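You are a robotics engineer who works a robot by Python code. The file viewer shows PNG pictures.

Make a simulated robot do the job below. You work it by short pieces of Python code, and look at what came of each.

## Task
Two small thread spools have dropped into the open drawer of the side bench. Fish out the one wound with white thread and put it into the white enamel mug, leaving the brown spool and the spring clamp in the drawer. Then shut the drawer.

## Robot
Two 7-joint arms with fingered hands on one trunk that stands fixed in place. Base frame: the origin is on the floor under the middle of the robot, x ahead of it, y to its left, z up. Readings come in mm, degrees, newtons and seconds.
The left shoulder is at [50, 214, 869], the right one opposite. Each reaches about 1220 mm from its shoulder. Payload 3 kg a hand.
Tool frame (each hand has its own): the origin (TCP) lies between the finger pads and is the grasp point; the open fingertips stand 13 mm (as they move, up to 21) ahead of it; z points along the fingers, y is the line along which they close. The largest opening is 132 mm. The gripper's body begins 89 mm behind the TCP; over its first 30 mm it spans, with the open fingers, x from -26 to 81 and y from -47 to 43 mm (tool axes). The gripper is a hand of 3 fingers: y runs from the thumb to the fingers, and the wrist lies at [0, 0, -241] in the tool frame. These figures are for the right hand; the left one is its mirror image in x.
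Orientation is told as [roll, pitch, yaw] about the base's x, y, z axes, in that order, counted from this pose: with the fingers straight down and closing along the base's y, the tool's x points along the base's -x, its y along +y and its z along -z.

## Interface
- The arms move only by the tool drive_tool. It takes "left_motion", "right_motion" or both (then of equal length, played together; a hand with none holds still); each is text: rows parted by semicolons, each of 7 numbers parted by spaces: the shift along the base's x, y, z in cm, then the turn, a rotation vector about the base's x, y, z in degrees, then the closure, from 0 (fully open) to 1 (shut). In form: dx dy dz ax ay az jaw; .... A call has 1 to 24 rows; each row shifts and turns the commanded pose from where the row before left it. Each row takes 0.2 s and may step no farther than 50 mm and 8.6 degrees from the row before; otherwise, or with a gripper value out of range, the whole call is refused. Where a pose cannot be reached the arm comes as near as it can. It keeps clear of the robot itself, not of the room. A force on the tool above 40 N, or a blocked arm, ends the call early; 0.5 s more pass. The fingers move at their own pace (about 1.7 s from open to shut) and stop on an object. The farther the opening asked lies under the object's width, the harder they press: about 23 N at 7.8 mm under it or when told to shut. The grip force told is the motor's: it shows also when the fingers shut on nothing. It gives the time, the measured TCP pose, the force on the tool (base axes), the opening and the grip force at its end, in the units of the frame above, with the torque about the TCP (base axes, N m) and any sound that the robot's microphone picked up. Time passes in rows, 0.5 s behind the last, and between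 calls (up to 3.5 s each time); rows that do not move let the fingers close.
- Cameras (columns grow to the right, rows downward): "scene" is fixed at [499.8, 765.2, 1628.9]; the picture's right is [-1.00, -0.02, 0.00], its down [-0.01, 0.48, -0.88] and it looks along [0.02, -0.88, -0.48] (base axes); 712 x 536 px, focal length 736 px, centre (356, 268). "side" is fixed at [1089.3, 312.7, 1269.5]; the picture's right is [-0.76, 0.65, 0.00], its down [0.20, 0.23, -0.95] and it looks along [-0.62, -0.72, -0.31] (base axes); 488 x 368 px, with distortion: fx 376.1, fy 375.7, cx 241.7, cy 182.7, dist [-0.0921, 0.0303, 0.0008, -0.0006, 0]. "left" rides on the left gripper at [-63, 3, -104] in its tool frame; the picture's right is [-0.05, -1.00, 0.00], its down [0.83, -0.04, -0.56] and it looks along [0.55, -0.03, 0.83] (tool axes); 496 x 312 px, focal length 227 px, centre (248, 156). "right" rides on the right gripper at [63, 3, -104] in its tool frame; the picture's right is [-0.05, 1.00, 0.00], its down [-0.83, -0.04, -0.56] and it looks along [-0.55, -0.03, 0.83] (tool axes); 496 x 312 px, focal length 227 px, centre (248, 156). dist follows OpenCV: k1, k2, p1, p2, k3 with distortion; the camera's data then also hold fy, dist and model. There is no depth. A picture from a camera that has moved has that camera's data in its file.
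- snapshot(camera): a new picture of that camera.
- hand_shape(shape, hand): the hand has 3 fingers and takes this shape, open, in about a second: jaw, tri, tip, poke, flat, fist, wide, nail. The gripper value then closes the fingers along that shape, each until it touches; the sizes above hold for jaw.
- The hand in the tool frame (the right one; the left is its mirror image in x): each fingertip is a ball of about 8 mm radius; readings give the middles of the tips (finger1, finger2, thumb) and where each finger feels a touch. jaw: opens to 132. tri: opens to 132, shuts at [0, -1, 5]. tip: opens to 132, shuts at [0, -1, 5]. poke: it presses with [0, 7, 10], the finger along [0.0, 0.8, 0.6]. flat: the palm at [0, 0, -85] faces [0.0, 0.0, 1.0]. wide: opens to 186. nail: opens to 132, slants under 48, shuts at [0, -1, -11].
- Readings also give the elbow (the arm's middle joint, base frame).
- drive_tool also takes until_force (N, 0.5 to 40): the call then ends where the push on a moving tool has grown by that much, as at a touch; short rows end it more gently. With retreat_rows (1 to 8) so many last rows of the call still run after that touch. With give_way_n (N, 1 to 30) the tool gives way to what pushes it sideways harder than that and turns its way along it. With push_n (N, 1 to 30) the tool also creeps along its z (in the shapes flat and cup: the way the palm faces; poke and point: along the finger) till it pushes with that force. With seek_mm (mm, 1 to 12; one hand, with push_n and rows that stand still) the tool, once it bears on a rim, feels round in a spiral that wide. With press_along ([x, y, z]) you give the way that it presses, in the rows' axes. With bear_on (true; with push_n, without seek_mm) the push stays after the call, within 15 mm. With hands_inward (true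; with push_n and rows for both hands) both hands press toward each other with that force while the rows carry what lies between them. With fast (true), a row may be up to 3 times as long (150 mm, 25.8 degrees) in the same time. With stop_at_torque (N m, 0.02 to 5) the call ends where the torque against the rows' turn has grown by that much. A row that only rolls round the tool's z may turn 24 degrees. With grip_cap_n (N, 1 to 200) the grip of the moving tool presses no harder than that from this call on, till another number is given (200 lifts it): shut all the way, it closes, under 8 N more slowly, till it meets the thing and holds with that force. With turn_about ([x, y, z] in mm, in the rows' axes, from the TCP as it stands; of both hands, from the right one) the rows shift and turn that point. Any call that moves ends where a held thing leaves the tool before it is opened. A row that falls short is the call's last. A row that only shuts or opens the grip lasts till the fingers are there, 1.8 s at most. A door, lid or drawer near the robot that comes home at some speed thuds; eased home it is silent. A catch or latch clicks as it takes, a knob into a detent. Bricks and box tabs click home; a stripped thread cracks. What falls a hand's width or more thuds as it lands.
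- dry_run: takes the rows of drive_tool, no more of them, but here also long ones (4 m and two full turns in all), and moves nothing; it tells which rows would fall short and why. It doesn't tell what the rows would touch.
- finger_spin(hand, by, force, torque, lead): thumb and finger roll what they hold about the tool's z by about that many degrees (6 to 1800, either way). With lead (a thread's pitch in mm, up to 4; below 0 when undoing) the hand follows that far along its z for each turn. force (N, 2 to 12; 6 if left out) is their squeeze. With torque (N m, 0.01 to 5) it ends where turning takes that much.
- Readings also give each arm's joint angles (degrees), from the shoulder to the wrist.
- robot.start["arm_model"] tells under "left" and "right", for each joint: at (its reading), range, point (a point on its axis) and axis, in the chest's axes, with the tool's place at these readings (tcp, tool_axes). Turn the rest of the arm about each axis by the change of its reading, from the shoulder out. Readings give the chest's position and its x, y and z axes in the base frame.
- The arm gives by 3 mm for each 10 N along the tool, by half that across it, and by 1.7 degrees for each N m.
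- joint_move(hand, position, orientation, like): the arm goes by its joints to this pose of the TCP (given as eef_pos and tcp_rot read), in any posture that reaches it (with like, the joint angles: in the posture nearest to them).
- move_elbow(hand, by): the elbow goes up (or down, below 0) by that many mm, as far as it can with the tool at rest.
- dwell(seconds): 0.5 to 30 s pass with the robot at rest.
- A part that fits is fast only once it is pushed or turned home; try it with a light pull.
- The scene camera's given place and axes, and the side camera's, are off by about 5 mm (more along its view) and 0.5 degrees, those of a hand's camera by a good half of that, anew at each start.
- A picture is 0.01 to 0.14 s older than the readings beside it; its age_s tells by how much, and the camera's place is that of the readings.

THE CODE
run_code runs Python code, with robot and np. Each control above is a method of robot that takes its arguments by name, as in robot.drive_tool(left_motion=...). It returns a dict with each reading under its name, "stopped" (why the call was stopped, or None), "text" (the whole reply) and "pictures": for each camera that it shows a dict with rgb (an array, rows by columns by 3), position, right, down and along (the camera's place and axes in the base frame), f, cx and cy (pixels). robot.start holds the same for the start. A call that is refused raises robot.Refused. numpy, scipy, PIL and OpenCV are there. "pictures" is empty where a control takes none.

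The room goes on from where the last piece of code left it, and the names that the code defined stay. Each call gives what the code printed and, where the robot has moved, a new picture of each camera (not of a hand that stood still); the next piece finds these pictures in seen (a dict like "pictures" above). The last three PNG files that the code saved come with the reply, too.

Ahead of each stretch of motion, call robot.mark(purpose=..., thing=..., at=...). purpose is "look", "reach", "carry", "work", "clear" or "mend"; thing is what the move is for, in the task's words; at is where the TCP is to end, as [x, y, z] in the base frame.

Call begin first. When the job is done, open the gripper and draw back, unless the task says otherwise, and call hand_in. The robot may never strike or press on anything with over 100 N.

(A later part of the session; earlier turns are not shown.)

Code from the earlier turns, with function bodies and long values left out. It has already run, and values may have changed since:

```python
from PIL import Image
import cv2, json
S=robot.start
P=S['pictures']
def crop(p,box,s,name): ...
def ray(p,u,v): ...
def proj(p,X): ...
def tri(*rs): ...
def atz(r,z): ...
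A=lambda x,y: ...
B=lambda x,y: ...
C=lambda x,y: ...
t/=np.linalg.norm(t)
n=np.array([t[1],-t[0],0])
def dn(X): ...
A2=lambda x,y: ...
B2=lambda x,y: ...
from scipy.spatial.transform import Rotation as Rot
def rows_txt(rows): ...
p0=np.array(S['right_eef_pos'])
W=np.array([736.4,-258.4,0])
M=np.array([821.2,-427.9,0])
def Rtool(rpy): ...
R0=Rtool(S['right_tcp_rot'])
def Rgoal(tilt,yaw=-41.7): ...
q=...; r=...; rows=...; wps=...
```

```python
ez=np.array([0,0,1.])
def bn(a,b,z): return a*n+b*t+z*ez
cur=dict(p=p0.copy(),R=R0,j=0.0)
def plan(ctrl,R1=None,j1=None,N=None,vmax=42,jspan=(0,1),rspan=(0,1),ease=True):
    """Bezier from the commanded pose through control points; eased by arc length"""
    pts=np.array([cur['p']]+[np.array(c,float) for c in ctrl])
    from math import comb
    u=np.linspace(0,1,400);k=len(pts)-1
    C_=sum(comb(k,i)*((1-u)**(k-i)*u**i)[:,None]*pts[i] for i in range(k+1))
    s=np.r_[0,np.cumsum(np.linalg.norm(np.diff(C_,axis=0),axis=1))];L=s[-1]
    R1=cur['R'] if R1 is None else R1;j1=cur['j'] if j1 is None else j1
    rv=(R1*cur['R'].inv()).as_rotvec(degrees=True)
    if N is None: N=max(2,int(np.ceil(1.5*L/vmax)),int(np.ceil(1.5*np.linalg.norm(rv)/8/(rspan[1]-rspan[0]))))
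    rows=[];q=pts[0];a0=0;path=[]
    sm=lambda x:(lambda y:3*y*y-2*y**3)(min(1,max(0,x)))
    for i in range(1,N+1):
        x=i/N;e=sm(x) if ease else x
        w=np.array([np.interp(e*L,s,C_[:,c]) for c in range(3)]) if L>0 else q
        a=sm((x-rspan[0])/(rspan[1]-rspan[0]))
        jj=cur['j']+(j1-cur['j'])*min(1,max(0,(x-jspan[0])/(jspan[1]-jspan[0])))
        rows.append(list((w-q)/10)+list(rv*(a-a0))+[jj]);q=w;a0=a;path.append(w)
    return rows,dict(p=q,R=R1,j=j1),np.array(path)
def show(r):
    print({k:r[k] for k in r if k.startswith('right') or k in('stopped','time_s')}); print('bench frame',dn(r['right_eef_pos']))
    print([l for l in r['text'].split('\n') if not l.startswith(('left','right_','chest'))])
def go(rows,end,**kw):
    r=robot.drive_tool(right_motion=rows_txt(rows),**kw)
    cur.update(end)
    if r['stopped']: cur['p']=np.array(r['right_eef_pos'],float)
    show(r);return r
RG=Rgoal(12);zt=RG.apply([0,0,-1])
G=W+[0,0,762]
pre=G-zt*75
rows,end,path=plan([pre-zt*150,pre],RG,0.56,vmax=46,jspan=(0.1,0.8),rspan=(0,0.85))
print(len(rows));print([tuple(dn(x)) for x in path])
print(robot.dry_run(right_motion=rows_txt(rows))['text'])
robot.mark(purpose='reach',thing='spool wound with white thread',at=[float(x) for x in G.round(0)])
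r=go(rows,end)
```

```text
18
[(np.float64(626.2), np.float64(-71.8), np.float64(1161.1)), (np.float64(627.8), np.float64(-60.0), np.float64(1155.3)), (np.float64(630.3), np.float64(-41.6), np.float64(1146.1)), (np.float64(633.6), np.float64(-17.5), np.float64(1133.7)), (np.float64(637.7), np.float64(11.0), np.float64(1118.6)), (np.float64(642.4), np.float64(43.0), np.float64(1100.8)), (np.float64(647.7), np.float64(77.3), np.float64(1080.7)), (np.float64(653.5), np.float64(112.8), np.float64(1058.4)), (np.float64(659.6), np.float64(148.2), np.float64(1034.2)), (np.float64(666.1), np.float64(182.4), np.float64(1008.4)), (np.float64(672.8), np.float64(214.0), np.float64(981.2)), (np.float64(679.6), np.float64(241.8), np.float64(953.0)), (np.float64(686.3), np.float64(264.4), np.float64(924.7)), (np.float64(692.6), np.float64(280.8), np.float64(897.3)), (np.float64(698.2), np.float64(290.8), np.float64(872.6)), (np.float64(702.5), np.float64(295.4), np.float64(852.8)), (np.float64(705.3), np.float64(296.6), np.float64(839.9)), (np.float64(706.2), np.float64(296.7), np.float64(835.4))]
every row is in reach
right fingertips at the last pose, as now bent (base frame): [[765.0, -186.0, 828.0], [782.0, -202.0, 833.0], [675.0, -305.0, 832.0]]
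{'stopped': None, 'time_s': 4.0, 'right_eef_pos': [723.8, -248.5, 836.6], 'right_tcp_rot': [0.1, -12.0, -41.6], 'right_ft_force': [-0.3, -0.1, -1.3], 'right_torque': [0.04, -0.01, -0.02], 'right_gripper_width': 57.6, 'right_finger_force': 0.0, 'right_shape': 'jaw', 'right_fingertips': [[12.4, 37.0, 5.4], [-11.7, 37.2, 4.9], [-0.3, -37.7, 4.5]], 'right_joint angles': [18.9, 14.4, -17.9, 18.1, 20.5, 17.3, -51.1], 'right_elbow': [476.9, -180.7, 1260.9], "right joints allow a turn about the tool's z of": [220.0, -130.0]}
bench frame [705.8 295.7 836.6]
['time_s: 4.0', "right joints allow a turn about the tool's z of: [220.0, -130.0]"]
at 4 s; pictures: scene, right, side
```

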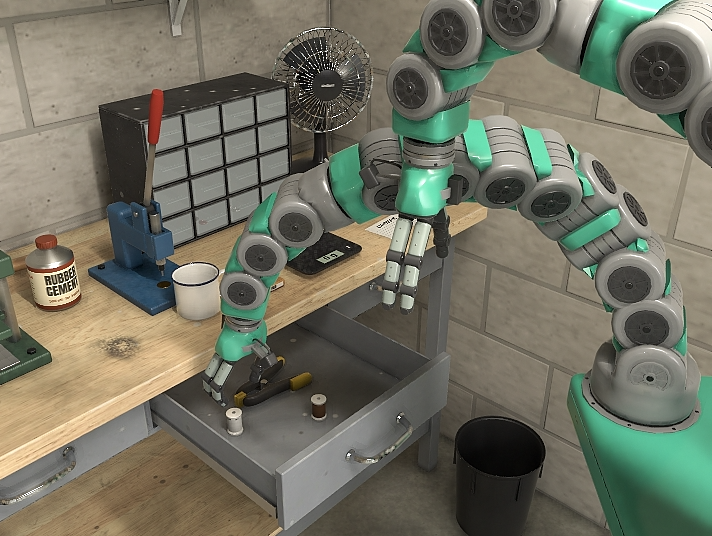

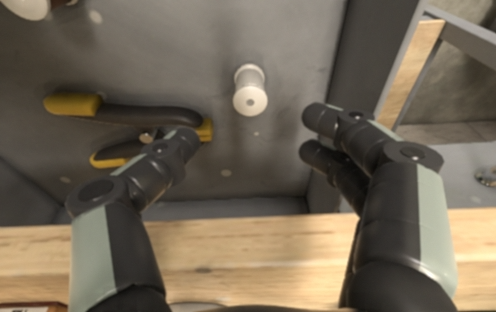

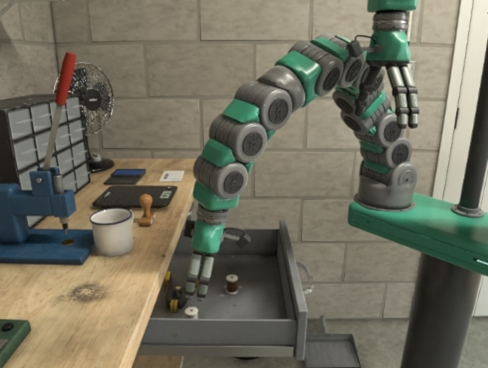

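```python
P1=dict(seen)
crop(P1['right'],(190,40,350,190),7,'a.png')
crop(P1['scene'],(185,300,295,445),8,'b.png')
crop(P1['right'],(0,60,496,312),3,'c.png')
h=P1['right'];print({k:v for k,v in h.items() if k!='rgb'})
print(proj(h,[736.4,-258.4,768]),proj(h,[737.4,-258.9,724]))
def toolR(rpy): return Rtool(rpy).as_matrix()@np.diag([-1,1,-1])
T=toolR(r['right_tcp_rot']);pp=np.array(r['right_eef_pos'])
for f in r['right_fingertips']:
    X=pp+T@np.array(f);print(X.round(1),(proj(h,X)-[190,40])*7,(proj(P1['scene'],X)-[185,300])*8,proj(P1['side'],X))
```

```text
{'position': array([ 662.6, -189.8,  925.5]), 'right': array([0.7002, 0.7138, 0.0114]), 'down': array([ 0.4928, -0.4949,  0.7158]), 'along': array([ 0.5166, -0.4957, -0.6983]), 'f': 226.6, 'cx': 248.0, 'cy': 156.0, 'age_s': 0.018}
[249.13551128 103.21770077] [248.80017906  78.37254229]
[ 740.1 -213.5  828.8] [888.02125659 555.77892469] [315.27091744 811.8252492 ] [201.36736793 296.88178374]
[ 757.8 -228.9  834.3] [857.97413965 824.15342879] [243.10203074 744.22888909] [189.32475089 294.4066293 ]
[ 699.7 -277.5  832.2] [-61.80631262 748.7833501 ] [546.9793413  615.87000533] [199.58986308 274.86752468]
at 4 s; pictures: a.png, b.png, c.png
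```

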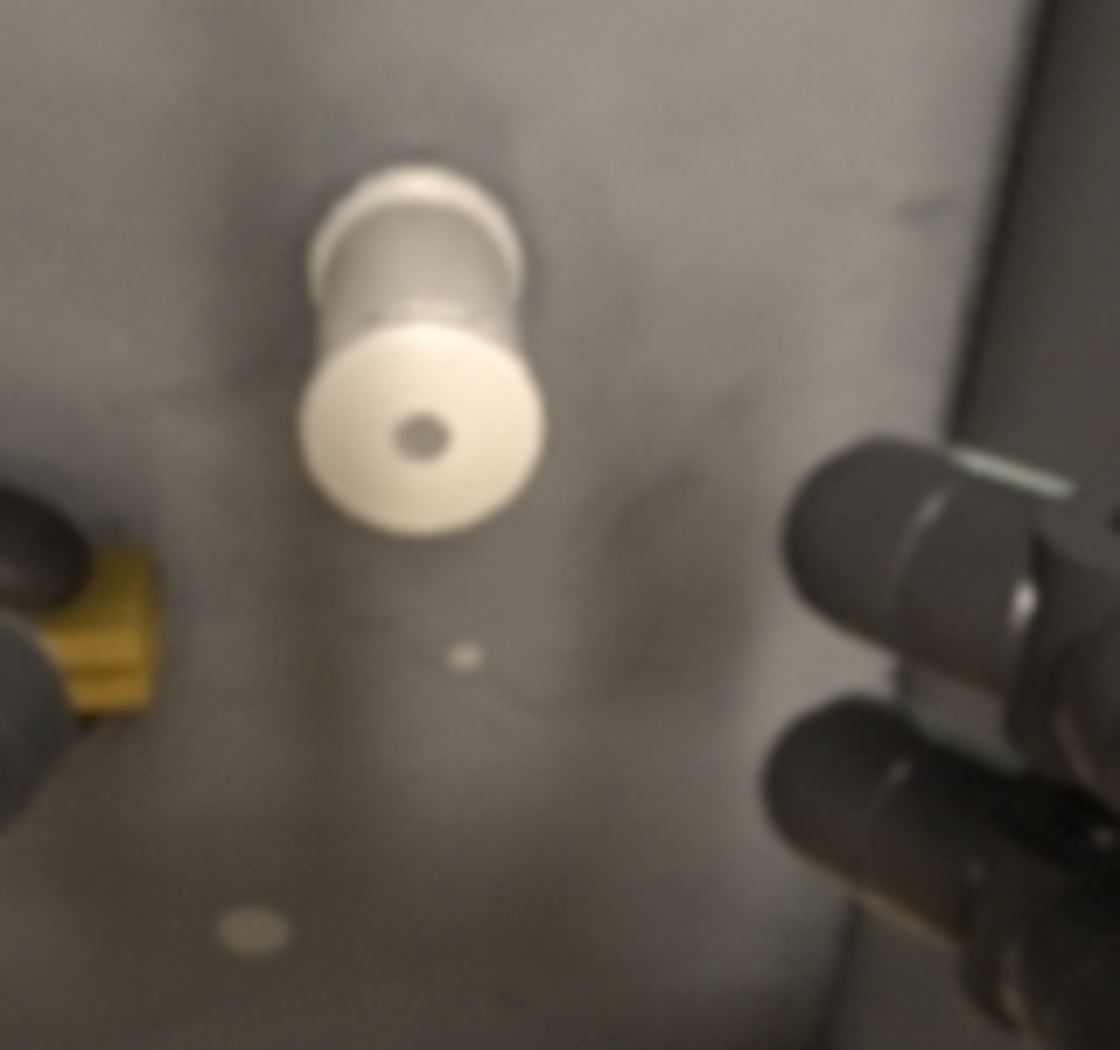

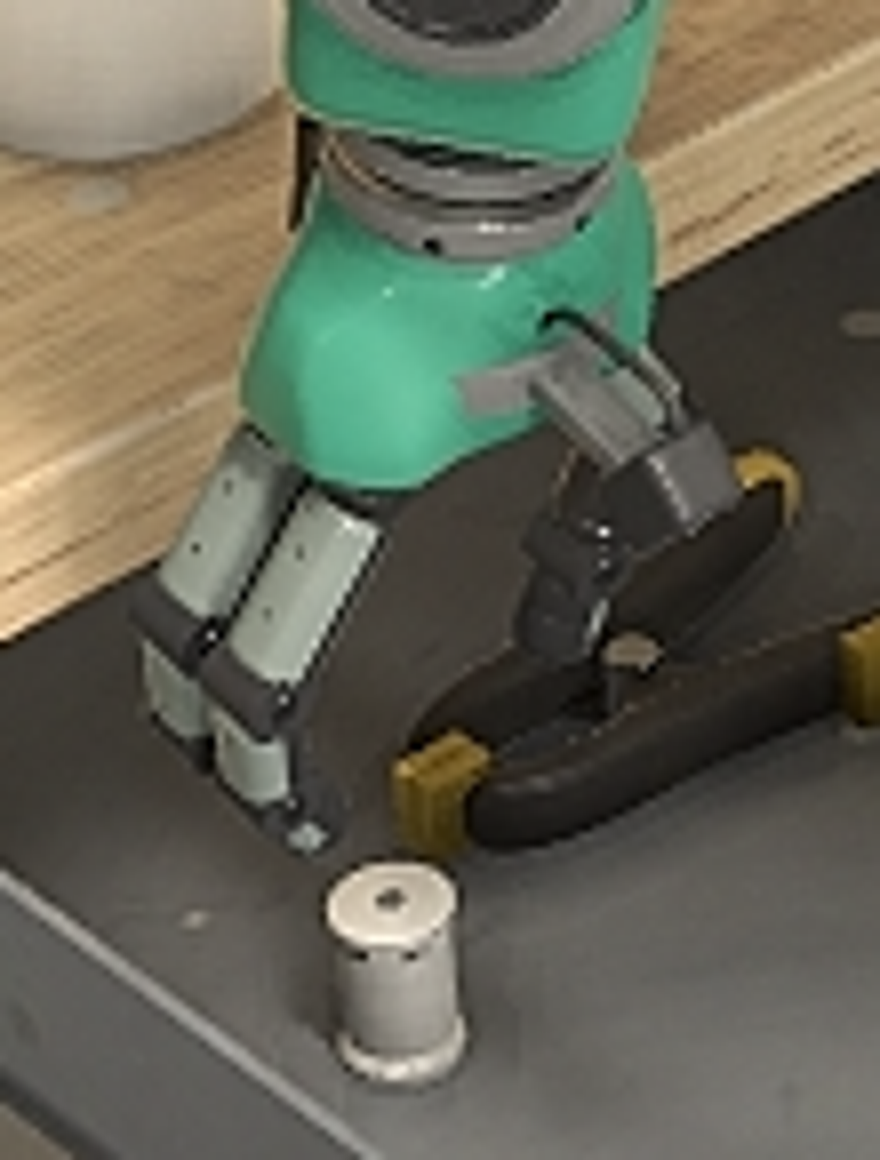

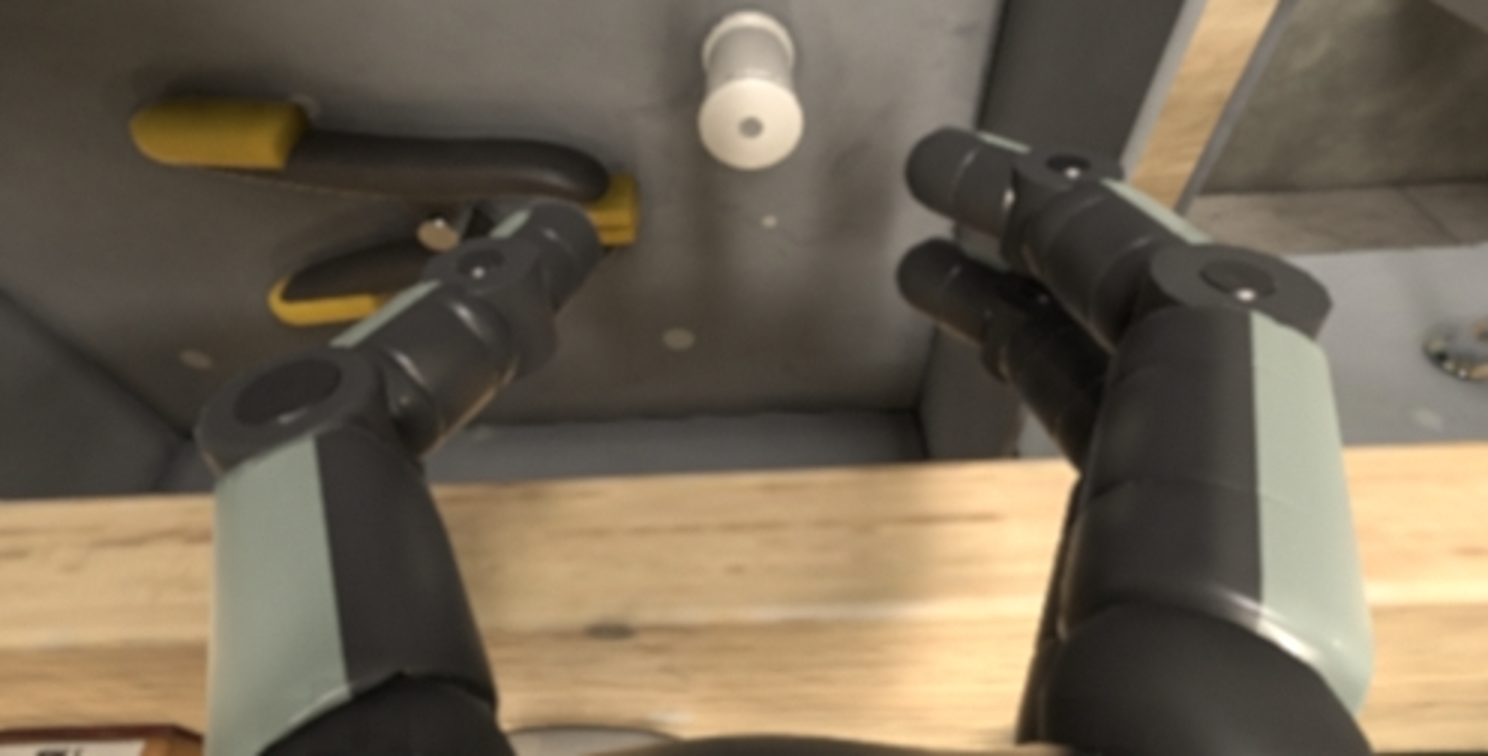

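```python
H=lambda x,y:ray(h,190+x/7,40+y/7)
print('spool',tri(H(422,437),A(375,689),B(608,653)), atz(H(422,437),768))
print('dia',np.linalg.norm(atz(H(301,430),768)-atz(H(544,430),768)))
print('floor spot',tri(H(464,656),A(278,699)),tri(H(254,930),A(263,594)))
def intool(rr,xplane,T,pp):
    o,d=rr;o=T.T@(o-pp);d=T.T@d;return (o+d*(xplane-o[0])/d[0]).round(1)
H3=lambda x,y:ray(h,x/3,60+y/3)
for nm,q,xp in [('f dip',(1067,165),22),('f pip',(1237,277),23),('f tip',(948,168),12),('th dip',(478,264),10),('th pip',(286,393),12),('th tip',(560,238),0)]:
    print(nm,intool(H3(*q),xp,T,pp))
print('knot',tri(H3(612,631),A(340,400),B(468,379)))
for q in [(430,484),(1060,458)]:
    o,d=H3(*q); s=(776-o@n)/(d@n); print('bench lower edge',dn(o+s*d))
for q in [(520,625),(1000,608)]:
    print('bench upper edge',dn(atz(H3(*q),876)))
print('wall base',dn(atz(H3(1000,10),724)),dn(atz(H3(935,330),724)))
print('wall top',[dn(atz(H3(*q),806)) for q in [(1185,10),(1125,170)]])
```

```text
spool (array([ 736.5, -257.5,  768.8]), [0.6, 0.2, 0.6]) [ 736.5 -257.3  768. ]
dia 27.789386463180517
floor spot (array([ 791.4, -299.5,  726.2]), [0.7, 0.7]) (array([ 813.7, -376.5,  726.1]), [1.1, 1.1])
f dip [ 22.   48.3 -12.3]
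f pip [ 23.   53.3 -44.3]
f tip [12.  37.9 10.6]
th dip [ 10.  -41.6 -13. ]
th pip [ 12.  -53.8 -44.3]
th tip [  0.  -36.3  12.5]
knot (array([ 756. , -324.9,  876.7]), [3.3, 1.9, 1.9])
bench lower edge [776.  212.2 839.4]
bench lower edge [776.  371.3 838.2]
bench upper edge [770.1 245.1 876. ]
bench upper edge [768.3 344.5 876. ]
wall base [712.7 373.7 724. ] [860.1 376.7 724. ]
wall top [array([677.2, 376.4, 806. ]), array([712.1, 378. , 806. ])]
at 4 s; pictures: none, as the robot has not moved
```

```python
W=np.array([736.5,-257.5,0])
G=W+758.0*ez-5*zt-1.5*t
print(G,dn(G))
rows,end,path=plan([G],None,0.62,N=7,jspan=(0,0.6))
rows.append([0,0,0,0,0,0,0.62])
robot.mark(purpose='reach',thing='spool wound with white thread',at=[float(x) for x in G.round(0)])
r=go(rows,end)
if not r['stopped']:
    end=dict(cur);end['j']=1.0
    r=go([[0,0,0,0,0,0,1.0],[0,0,0,0,0,0,1.0]],end,grip_cap_n=10)
```

```text
[ 734.72643489 -257.92881617  762.890738  ] [720.3 295.9 762.9]
{'stopped': None, 'time_s': 5.8, 'right_eef_pos': [734.4, -259.2, 762.4], 'right_tcp_rot': [0.1, -12.0, -41.6], 'right_ft_force': [0.3, -0.1, 0.5], 'right_torque': [0.02, -0.02, -0.01], 'right_gripper_width': 49.9, 'right_finger_force': 0.2, 'right_shape': 'jaw', 'right_fingertips': [[11.7, 33.1, 5.3], [-11.8, 32.9, 4.8], [-0.3, -34.1, 4.6]], 'right_joint angles': [20.4, 17.1, -18.6, 18.0, 18.3, 14.9, -49.1], 'right_elbow': [504.7, -191.6, 1208.8], "right joints allow a turn about the tool's z of": [220.0, -130.0]}
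bench frame [720.9 294.7 762.4]
['time_s: 5.8', "right joints allow a turn about the tool's z of: [220.0, -130.0]"]
{'stopped': None, 'time_s': 7.9, 'right_eef_pos': [734.4, -259.1, 762.4], 'right_tcp_rot': [0.1, -12.0, -41.6], 'right_ft_force': [-0.1, 1.0, 0.0], 'right_mean force': [0.05, 0.11, 0.03], 'right_torque': [-0.02, -0.01, -0.02], 'right_gripper_width': 9.6, 'right_finger_force': 6.5, 'right_shape': 'jaw', 'right_fingertips': [[12.2, 11.8, 5.5], [-11.8, 13.0, 5.4], [0.1, -12.1, 4.2]], 'right_touch': [[7.3, 8.2, 3.0], [-7.5, 10.8, 1.2], [0.8, -6.8, 0.6]], 'right_joint angles': [20.3, 17.0, -18.6, 18.0, 18.3, 14.8, -49.1], 'right_elbow': [504.7, -191.6, 1208.8], "right joints allow a turn about the tool's z of": [220.0, -130.0]}
bench frame [720.8 294.8 762.4]
['time_s: 7.9', "right joints allow a turn about the tool's z of: [220.0, -130.0]"]
at 8 s; pictures: scene, right, side
```

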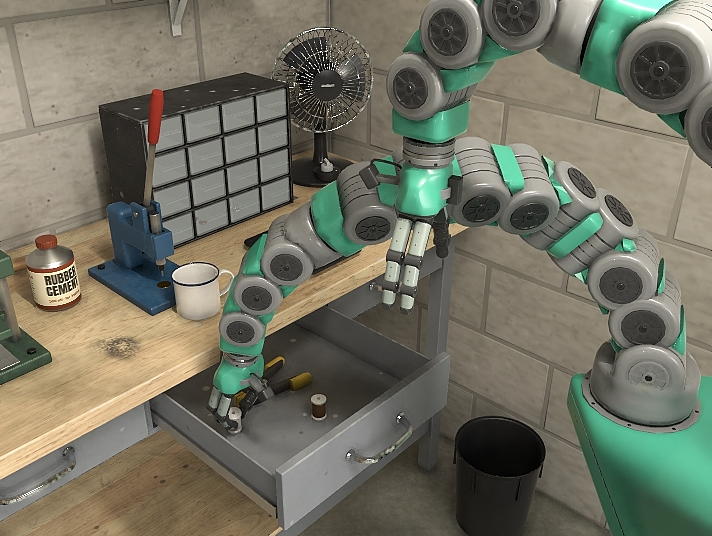

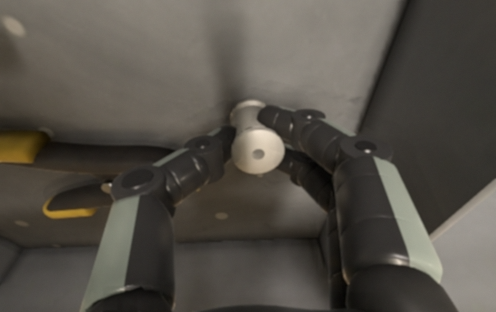

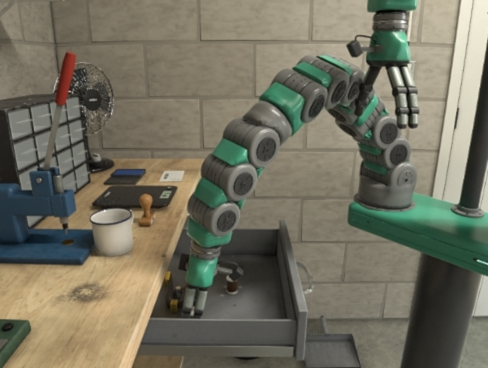

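```python
P2=dict(seen)
crop(P2['right'],(170,70,350,210),7,'a.png')
crop(P2['scene'],(195,360,285,445),10,'b.png')
h=P2['right']
print(proj(h,[736.5,-257.5,768.5]))
```

```text
[252.98977537 156.13507411]
at 8 s; pictures: a.png, b.png
```

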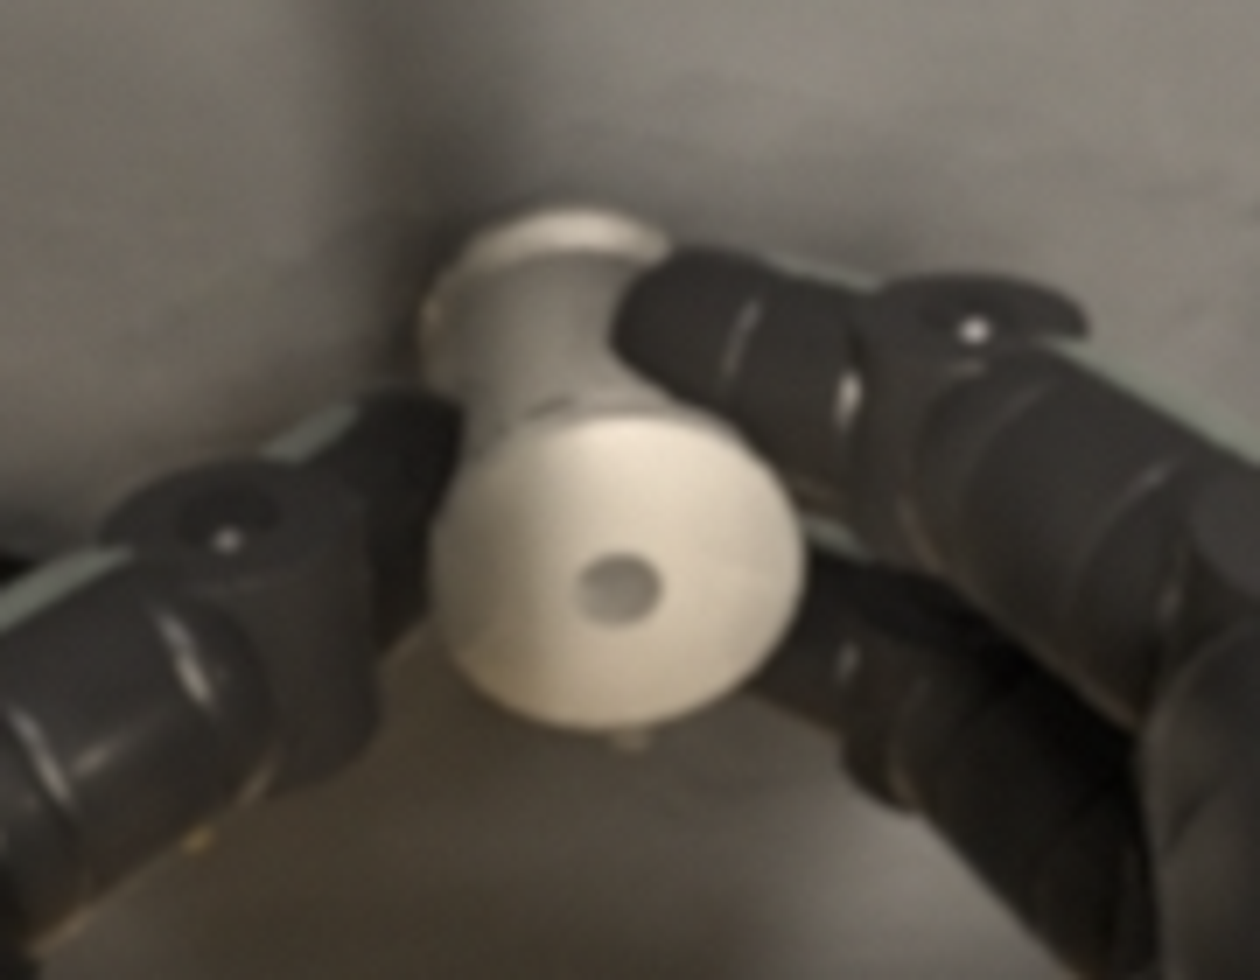

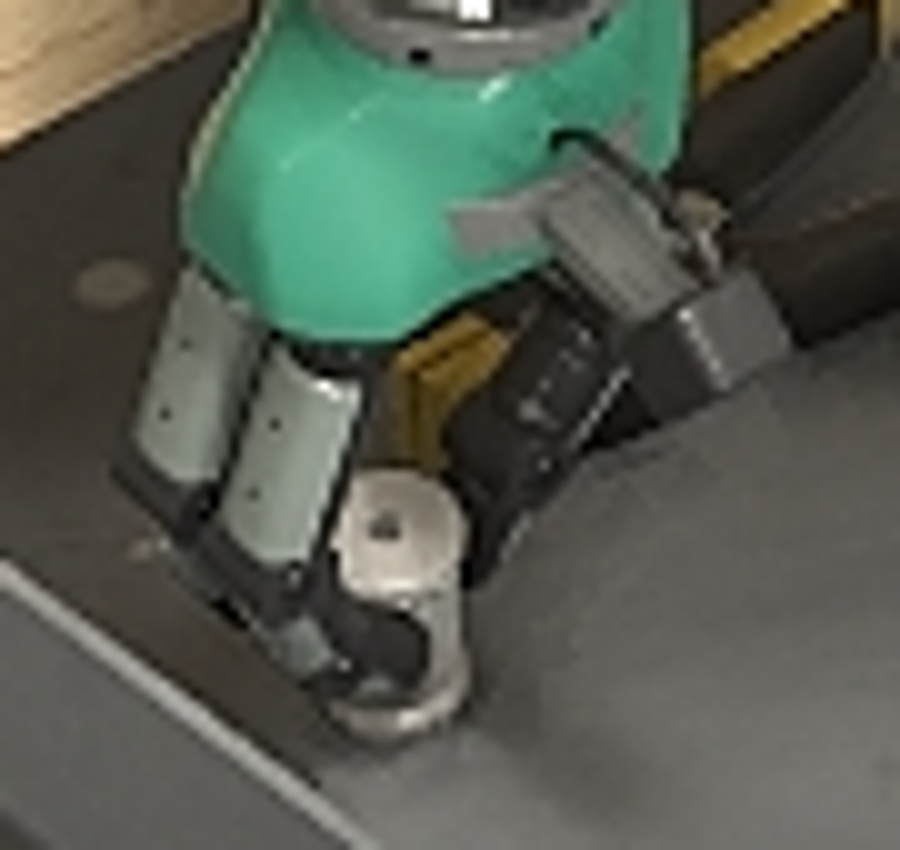

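```python
over=bn(895,225,1005)
rows,end,path=plan([bn(700,297,960),bn(715,290,1060),bn(880,228,1065),over],None,1.0,vmax=34)
print(len(rows));print(np.array([dn(x) for x in path]))
d=robot.dry_run(right_motion=rows_txt(rows));print(d['text'])
if 'every row' in d['text']:
    robot.mark(purpose='carry',thing='white spool to the white enamel mug',at=[float(x) for x in bn(895,225,955).round(0)])
    r=go(rows,end)
```

```text
19
[[ 719.9  295.9  766.3]
 [ 719.   296.   776. ]
 [ 717.6  296.   791.2]
 [ 716.   295.9  811.3]
 [ 714.7  295.7  835.5]
 [ 714.2  295.1  863. ]
 [ 715.2  293.8  893.2]
 [ 719.   291.6  924.9]
 [ 726.9  287.8  956.8]
 [ 740.7  281.9  986.7]
 [ 761.   273.8 1011.5]
 [ 786.2  264.  1028.6]
 [ 813.1  253.9 1037.4]
 [ 838.9  244.4 1039. ]
 [ 861.3  236.2 1035. ]
 [ 878.6  230.2 1026.8]
 [ 889.4  226.6 1016.7]
 [ 894.   225.2 1008.2]
 [ 895.   225.  1005. ]]
every row is in reach
right fingertips at the last pose, as now bent (base frame): [[817.0, -411.0, 998.0], [835.0, -426.0, 1003.0], [810.0, -437.0, 1001.0]]
{'stopped': None, 'time_s': 12.2, 'right_eef_pos': [817.5, -426.8, 1004.4], 'right_tcp_rot': [-0.3, -12.0, -41.6], 'right_ft_force': [0.3, -0.7, -0.4], 'right_torque': [-0.01, -0.02, 0.01], 'right_gripper_width': 9.0, 'right_finger_force': 10.1, 'right_shape': 'jaw', 'right_fingertips': [[11.8, 11.5, 3.6], [-11.4, 12.4, 5.4], [-0.4, -10.7, 2.8]], 'right_touch': [[6.8, 9.7, 3.2], [-7.0, 10.4, 2.8], [0.3, -5.6, 2.1]], 'right_joint angles': [24.2, 21.9, -6.9, 0.6, -0.6, 33.7, -59.6], 'right_elbow': [528.2, -340.9, 1260.0], "right joints allow a turn about the tool's z of": [240.0, -110.0]}
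bench frame [ 894.4  224.8 1004.4]
['time_s: 12.2', "right joints allow a turn about the tool's z of: [240.0, -110.0]"]
at 12 s; pictures: scene, right, side
```

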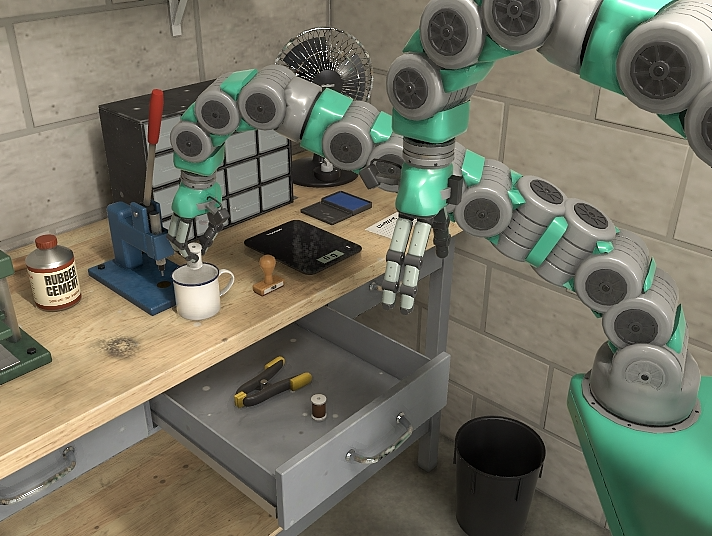

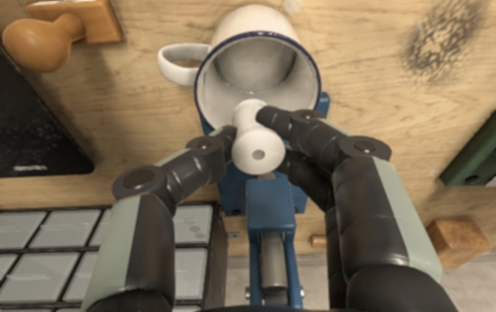

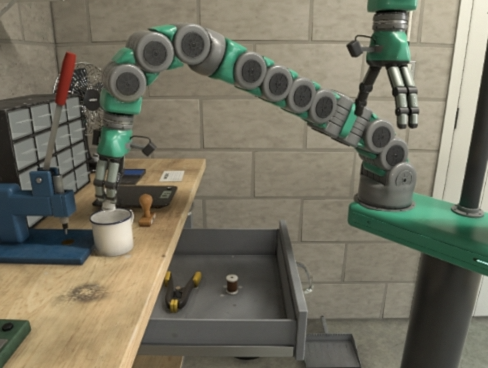

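```python
P3=dict(seen);h=P3['right']
crop(h,(170,0,390,200),6,'a.png')
crop(P3['scene'],(155,205,245,325),9,'b.png')
crop(P3['side'],(75,150,165,265),9,'c.png')
T=toolR(r['right_tcp_rot']);pp=np.array(r['right_eef_pos'])
im=cv2.cvtColor(np.array(Image.open('a.png')),cv2.COLOR_RGB2BGR)
for a in np.linspace(0,2*np.pi,48):
    q=(proj(h,[821.2+44*np.cos(a),-427.9+44*np.sin(a),954])-[170,0])*6
    cv2.circle(im,tuple(int(v) for v in q),3,(0,0,255),-1)
cv2.imwrite('a.png',im)
```

```text
at 12 s; pictures: b.png, c.png, a.png
```

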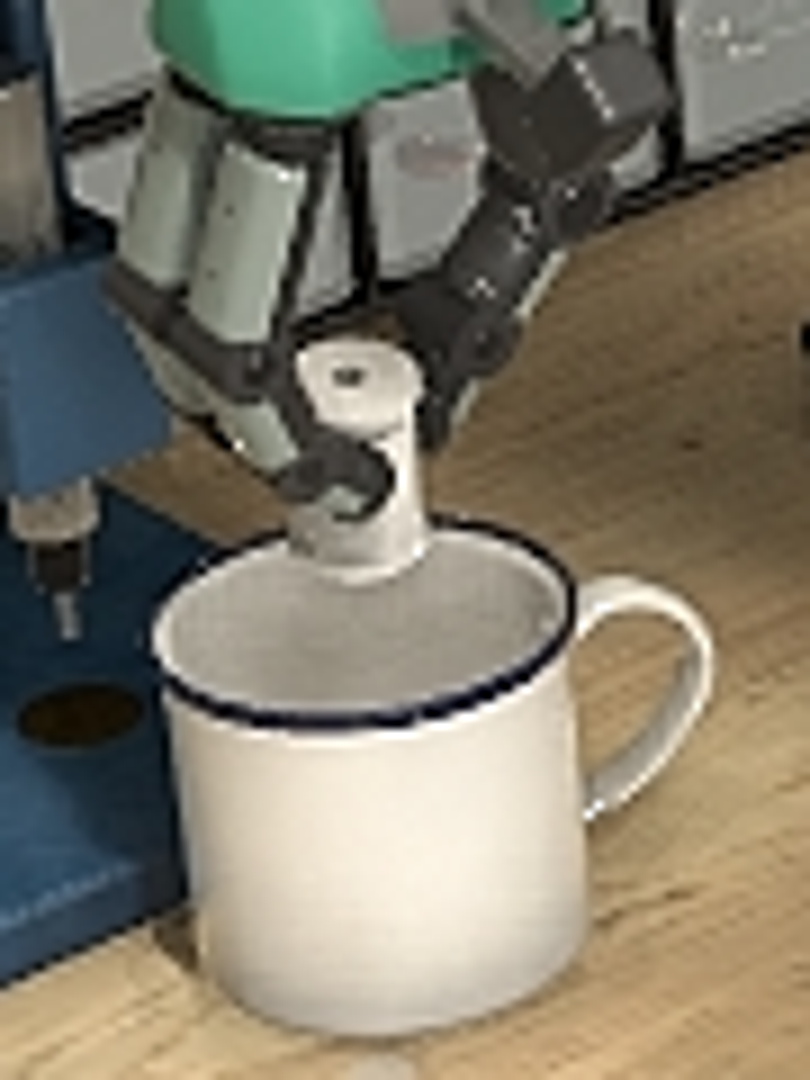

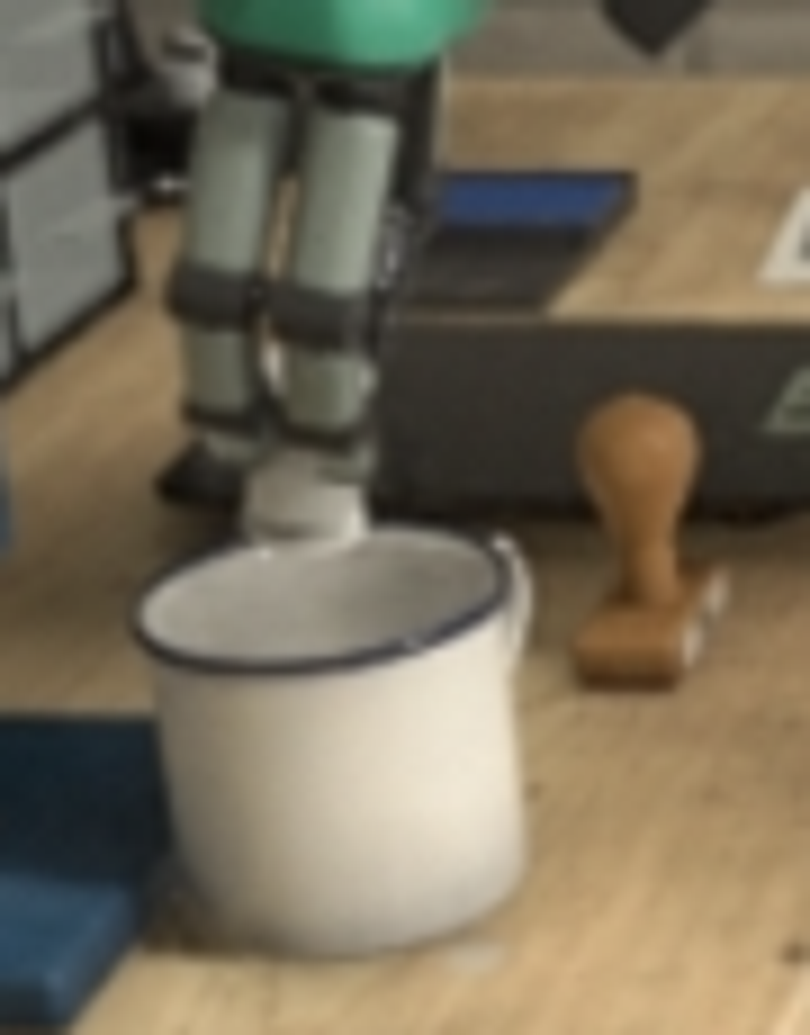

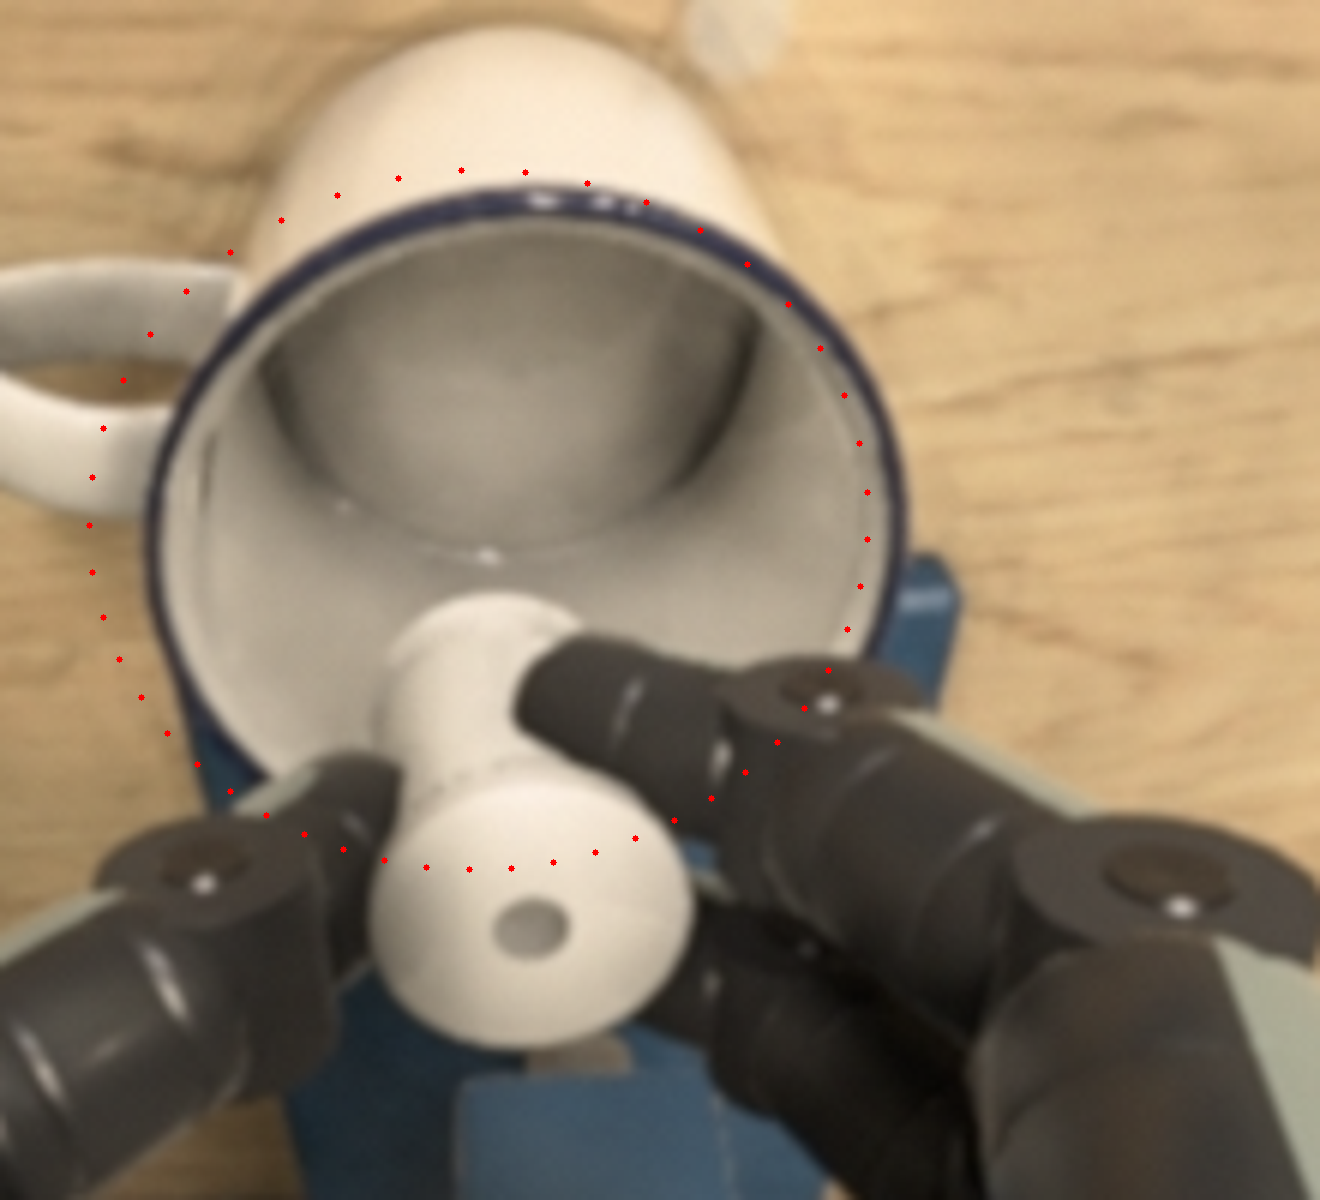

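```python
H=lambda x,y:ray(h,170+x/6,y/6)
from scipy.optimize import least_squares
rim=[(153,540),(175,420),(240,322),(350,238),(530,201),(700,232),(810,315),(875,410),(897,520),(880,640),(185,700),(240,770)]
for z in [950,954,958]:
    Q=np.array([dn(atz(H(*q),z)) for q in rim])[:,:2]
    f=least_squares(lambda v:np.linalg.norm(Q-v[:2],axis=1)-v[2],[898,230,43]);print(z,f.x.round(1),np.abs(f.fun).max().round(2))
# joint fit with scene and side
sc=[(158,640),(200,700),(330,722),(480,690),(570,600),(520,540),(450,523),(215,568)]
sd=[(135,620),(200,662),(300,666),(440,635),(510,575),(190,568)]
for z in [950,954,958]:
  for nm,pts,fn in [('scene',sc,lambda x,y:ray(P3['scene'],155+x/9,205+y/9)),('side',sd,lambda x,y:ray(P3['side'],75+x/9,150+y/9))]:
    Q=np.array([dn(atz(fn(*q),z)) for q in pts])[:,:2]
    f=least_squares(lambda v:np.linalg.norm(Q-v[:2],axis=1)-v[2],[898,230,43]);print(nm,z,f.x.round(1),np.abs(f.fun).max().round(2))
for nm,q,xp in [('f dip',(822,692),22),('f pip',(1168,876),23),('th dip',(205,862),10),('inner rim',(530,232),0)]:
    print(nm,intool(H(*q),xp,T,pp))
print('spot',tri(H(738,30),A(229,337),B(286,382)))
print('spool top',tri(H(531,928),ray(P3['scene'],155+347/9,205+376/9)))
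```

```text
950 [902.3 231.4  44.2] 0.83
954 [899.7 231.2  43. ] 0.83
958 [897.3 231.2  41.7] 0.72
scene 950 [906.5 220.1  42.7] 0.93
side 950 [901.  216.6  43.1] 0.85
scene 954 [900.4 224.1  42.5] 0.9
side 954 [897.3 226.   42.6] 0.8
scene 958 [894.3 228.2  42.2] 0.89
side 958 [893.6 235.2  42.1] 0.81
f dip [ 22.   25.5 -15.8]
f pip [ 23.   37.3 -42.8]
th dip [ 10.  -19.2 -14.4]
inner rim [  0.   23.1 433.3]
spot (array([ 816.4, -375.4,  877.8]), [2.1, 1.7, 0.8])
spool top (array([ 816.4, -419.1, 1017.4]), [0.6, 0.6])
at 12 s; pictures: none, as the robot has not moved
```

```python
def hand_pts(a):
    k=(a-12)/25
    dip=np.array([22.5+22.5*k,-15+2.5*k]);pip=np.array([37+16.5*k,-43-k]);tip=np.array([a,5])
    out=[]
    for x,s in [(12,1),(-12,1),(0,-1)]:
        for u in np.linspace(0,1,8):
            q=tip+(dip-tip)*u;out.append([x,s*q[0],q[1],8.3])
            q=dip+(pip-dip)*u;out.append([x,s*q[0],q[1],9.5])
        for an in np.linspace(0,2*np.pi,24):
            for dx in(-10.5,0,10.5): out.append([x+dx,s*(dip[0]+9.7*np.cos(an)),dip[1]+9.7*np.sin(an),0])
    return np.array(out)
Tg=RG.as_matrix()@np.diag([-1,1,-1]);Mc=bn(898,231,0)
def clear(p,a):
    Hh=hand_pts(a);X=p+Hh[:,:3]@Tg.T
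    rr=np.linalg.norm((X-Mc)[:,:2],axis=1);dz=np.maximum(X[:,2]-953.5,0)
    return (np.hypot(rr-41.7,dz)-2.7-Hh[:,3]).min()
for z in [964,962,960,958,956,954,952,950]:
    best=max((clear(bn(898+a,231+b,z),22),a,b) for a in range(-6,9) for b in range(-6,5))
    print(z,np.round(best,1),round(clear(bn(899,229,z),22),1))
```

```text
964 [ 7.3  1.  -2. ] 7.3
962 [ 6.4  2.  -2. ] 6.2
960 [ 4.9  4.  -2. ] 4.4
958 [ 3.5  4.  -3. ] 2.5
956 [ 2.4  6.  -3. ] 0.6
954 [ 1.2  8.  -3. ] -1.1
952 [ 0.3  8.  -3. ] -1.7
950 [-1.4  6.  -4. ] -1.9
at 12 s; pictures: none, as the robot has not moved
```

```python
rel=bn(901.5,228.7,959.5)
rows,end,path=plan([bn(899,228.5,990),rel],None,1.0,N=7)
rows.append([0,0,0,0,0,0,1.0])
robot.mark(purpose='carry',thing='white spool into the white enamel mug',at=[float(x) for x in rel.round(0)])
r=go(rows,end)
if not r['stopped'] and np.linalg.norm(r['right_mean force'] if 'right_mean force' in r else r['right_ft_force'])<3:
    robot.mark(purpose='clear',thing='white spool',at=[float(x) for x in rel.round(0)])
    end=dict(cur);end['j']=0.785
    r=go([[0,0,0,0,0,0,0.785]],end)
    print(r['text'])
```

```text
{'stopped': None, 'time_s': 14.0, 'right_eef_pos': [823.9, -429.9, 959.6], 'right_tcp_rot': [-0.3, -12.0, -41.6], 'right_ft_force': [0.6, 0.4, -1.0], 'right_torque': [-0.02, -0.01, 0.01], 'right_gripper_width': 8.9, 'right_finger_force': 9.8, 'right_shape': 'jaw', 'right_fingertips': [[11.8, 11.5, 3.6], [-11.4, 12.4, 5.4], [0.2, -11.9, 4.1]], 'right_touch': [[7.1, 7.5, 2.7], [-7.5, 9.1, 3.4], [0.4, -6.3, 1.7]], 'right_joint angles': [24.3, 21.8, -7.2, 2.6, -0.4, 31.0, -59.1], 'right_elbow': [538.5, -336.5, 1242.8], "right joints allow a turn about the tool's z of": [240.0, -110.0]}
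bench frame [901.2 226.7 959.6]
['time_s: 14.0', "right joints allow a turn about the tool's z of: [240.0, -110.0]"]
{'stopped': None, 'time_s': 15.2, 'right_eef_pos': [824.1, -429.9, 960.0], 'right_tcp_rot': [-0.3, -12.0, -41.6], 'right_ft_force': [-0.2, 0.3, -0.4], 'right_mean force': [-0.07, -0.18, 0.0], 'right_torque': [-0.01, 0.0, -0.03], 'right_gripper_width': 29.1, 'right_finger_force': 0.0, 'right_shape': 'jaw', 'right_fingertips': [[12.1, 22.0, 5.2], [-12.3, 22.1, 4.8], [0.3, -23.2, 4.4]], 'right_joint angles': [24.3, 21.8, -7.2, 2.6, -0.4, 31.0, -59.1], 'right_elbow': [533.8, -339.7, 1243.7], "right joints allow a turn about the tool's z of": [240.0, -110.0]}
bench frame [901.4 226.9 960. ]
['time_s: 15.2', "right joints allow a turn about the tool's z of: [240.0, -110.0]"]
time_s: 15.2
left_eef_pos: [434.5, -43.1, 1177.7]
left_tcp_rot: [0.0, 0.0, -24.6]
left_ft_force: [1.0, -0.6, -0.1]
left_mean force: [-0.16, -0.08, 0.1]
left_torque: [-0.01, -0.02, 0.0]
left_gripper_width: 132.0
left_finger_force: 0.1
left_shape: jaw
left_fingertips: [[-11.7, 74.1, 5.1], [12.0, 74.6, 4.9], [-0.3, -75.8, 4.3]]
left_joint angles: [-38.9, 3.5, 3.0, 17.0, -5.9, 33.8, 101.9]
left_elbow: [230.4, 108.3, 1486.0]
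right_eef_pos: [824.1, -429.9, 960.0]
right_tcp_rot: [-0.3, -12.0, -41.6]
right_ft_force: [-0.2, 0.3, -0.4]
right_mean force: [-0.07, -0.18, 0.0]
right_torque: [-0.01, 0.0, -0.03]
right_gripper_width: 29.1
right_finger_force: 0.0
right_shape: jaw
right_fingertips: [[12.1, 22.0, 5.2], [-12.3, 22.1, 4.8], [0.3, -23.2, 4.4]]
right_joint angles: [24.3, 21.8, -7.2, 2.6, -0.4, 31.0, -59.1]
right_elbow: [533.8, -339.7, 1243.7]
right joints allow a turn about the tool's z of: [240.0, -110.0]
chest position: [0.0, 0.1, 954.3]
chest axes: [[1.0, 0.0, 0.0], [0.0, 1.0, 0.0], [0.0, 0.0, 1.0]]
at 15 s; pictures: scene, right, side
```

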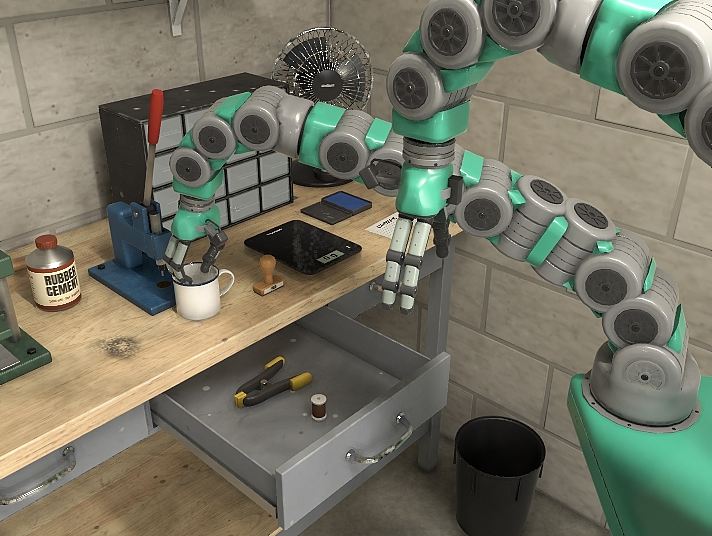

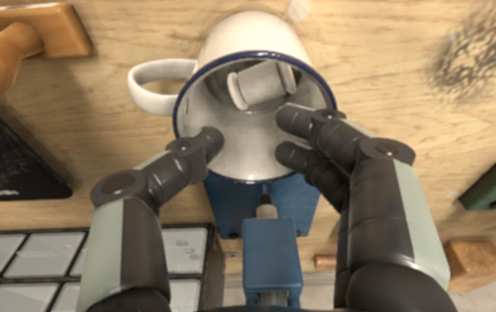

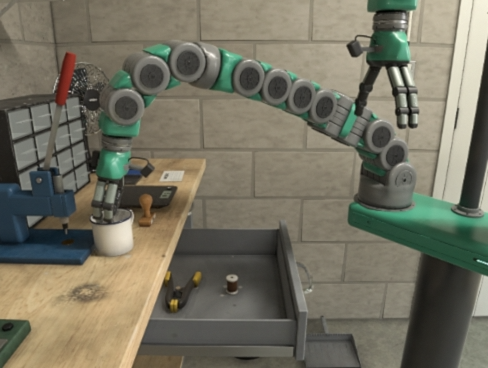

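```python
def atn(rr,nn):
    o,d=rr;return dn(o+d*(nn-o@n)/(d@n))
Cc=lambda x,y:ray(P['scene'],x/6,380+y/6)
print('neighbour bottom edge',[dn(atz(Cc(*q),720)) for q in [(885,343),(450,590),(5,848)]])
print('own bottom edge',[dn(atz(A(*q),720)) for q in [(580,1160),(1225,662)]])
print('mounts',atn(A(840,861),494),atn(A(1042,708),494))
for z in [770,776,780]:
    print('bar',z,[dn(atz(A(*q),z)) for q in [(925,885),(1000,843),(1080,768)]], 'neigh mount',dn(atz(Cc(412,428),z)),'neigh bar',[dn(atz(Cc(*q),z)) for q in [(420,535),(250,640),(70,728)]])
def dry(wps):
    rows=[];q=cur['p'];Rq=cur['R']
    for w,Rw in wps:
        rows.append(list((w-q)/10)+list((Rw*Rq.inv()).as_rotvec(degrees=True))+[0.785]);q=w;Rq=Rw
    return robot.dry_run(right_motion=rows_txt(rows))['text'].split('\n')[0]
for tilt in [12,20,28,40]:
  for tt in [173,55]:
    Rt=Rgoal(tilt)
    print(tilt,tt,dry([(bn(880,225,1010),RG),(bn(650,tt,950),Rt),(bn(420,tt,880),Rt),(bn(415,tt,770),Rt),(bn(580,tt,770),Rt),(bn(760,tt,770),Rt)]))
```

```text
neighbour bottom edge [array([830.2, 412.1, 720. ]), array([832.7, 552.4, 720. ]), array([833.3, 678.5, 720. ])]
own bottom edge [array([491.8, 386.8, 720. ]), array([486.9, -24.9, 720. ])]
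mounts [494.  236.3 769.2] [494.  105.5 769. ]
bar 770 [array([458.3, 223.5, 770. ]), array([451.7, 184. , 770. ]), array([456.3, 125.4, 770. ])] neigh mount [843.8 547.7 770. ] neigh bar [array([804. , 566.9, 770. ]), array([801.5, 616.3, 770. ]), array([806.4, 662. , 770. ])]
bar 776 [array([454.2, 228.3, 776. ]), array([447.6, 189. , 776. ]), array([452.2, 130.9, 776. ])] neigh mount [837.  550.2 776. ] neigh bar [array([797.5, 569.3, 776. ]), array([794.9, 618.2, 776. ]), array([799.8, 663.7, 776. ])]
bar 780 [array([451.4, 231.4, 780. ]), array([444.9, 192.4, 780. ]), array([449.4, 134.5, 780. ])] neigh mount [832.5 551.8 780. ] neigh bar [array([793.2, 570.9, 780. ]), array([790.5, 619.7, 780. ]), array([795.4, 664.9, 780. ])]
12 173 right hand would fall short: row 3, 4 (row 3: the arm would meet the other arm; short by 96.0 mm and 0.0 degrees; another posture of the arm reaches the last pose)
12 55 right hand would fall short: row 3, 4, 5 (row 3: joint 4 at its end (1 is at the shoulder); short by 76.0 mm and 0.0 degrees; another posture of the arm reaches the last pose)
20 173 right hand would fall short: row 3, 4, 5 (row 3: the arm would meet the other arm; short by 140.0 mm and 0.0 degrees; another posture of the arm reaches the last pose)
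20 55 right hand would fall short: row 3, 4, 5 (row 3: joint 4 at its end (1 is at the shoulder); short by 121.0 mm and 0.0 degrees; another posture of the arm reaches the last pose)
28 173 right hand would fall short: row 3, 4, 5 (row 3: the arm would meet the other arm; short by 168.0 mm and 0.0 degrees; another posture of the arm reaches the last pose)
28 55 right hand would fall short: row 3, 4, 5, 6 (row 3: joint 4 at its end (1 is at the shoulder); short by 168.0 mm and 0.0 degrees; another posture of the arm reaches the last pose)
40 173 right hand would fall short: row 3, 4, 5 (row 3: the arm would meet the other arm; short by 224.0 mm and 0.0 degrees; another posture of the arm reaches the last pose)
40 55 right hand would fall short: row 3, 4, 5, 6 (row 3: joint 4 at its end (1 is at the shoulder); short by 235.0 mm and 0.0 degrees; another posture of the arm reaches the last pose)
at 16 s; pictures: scene, side
```

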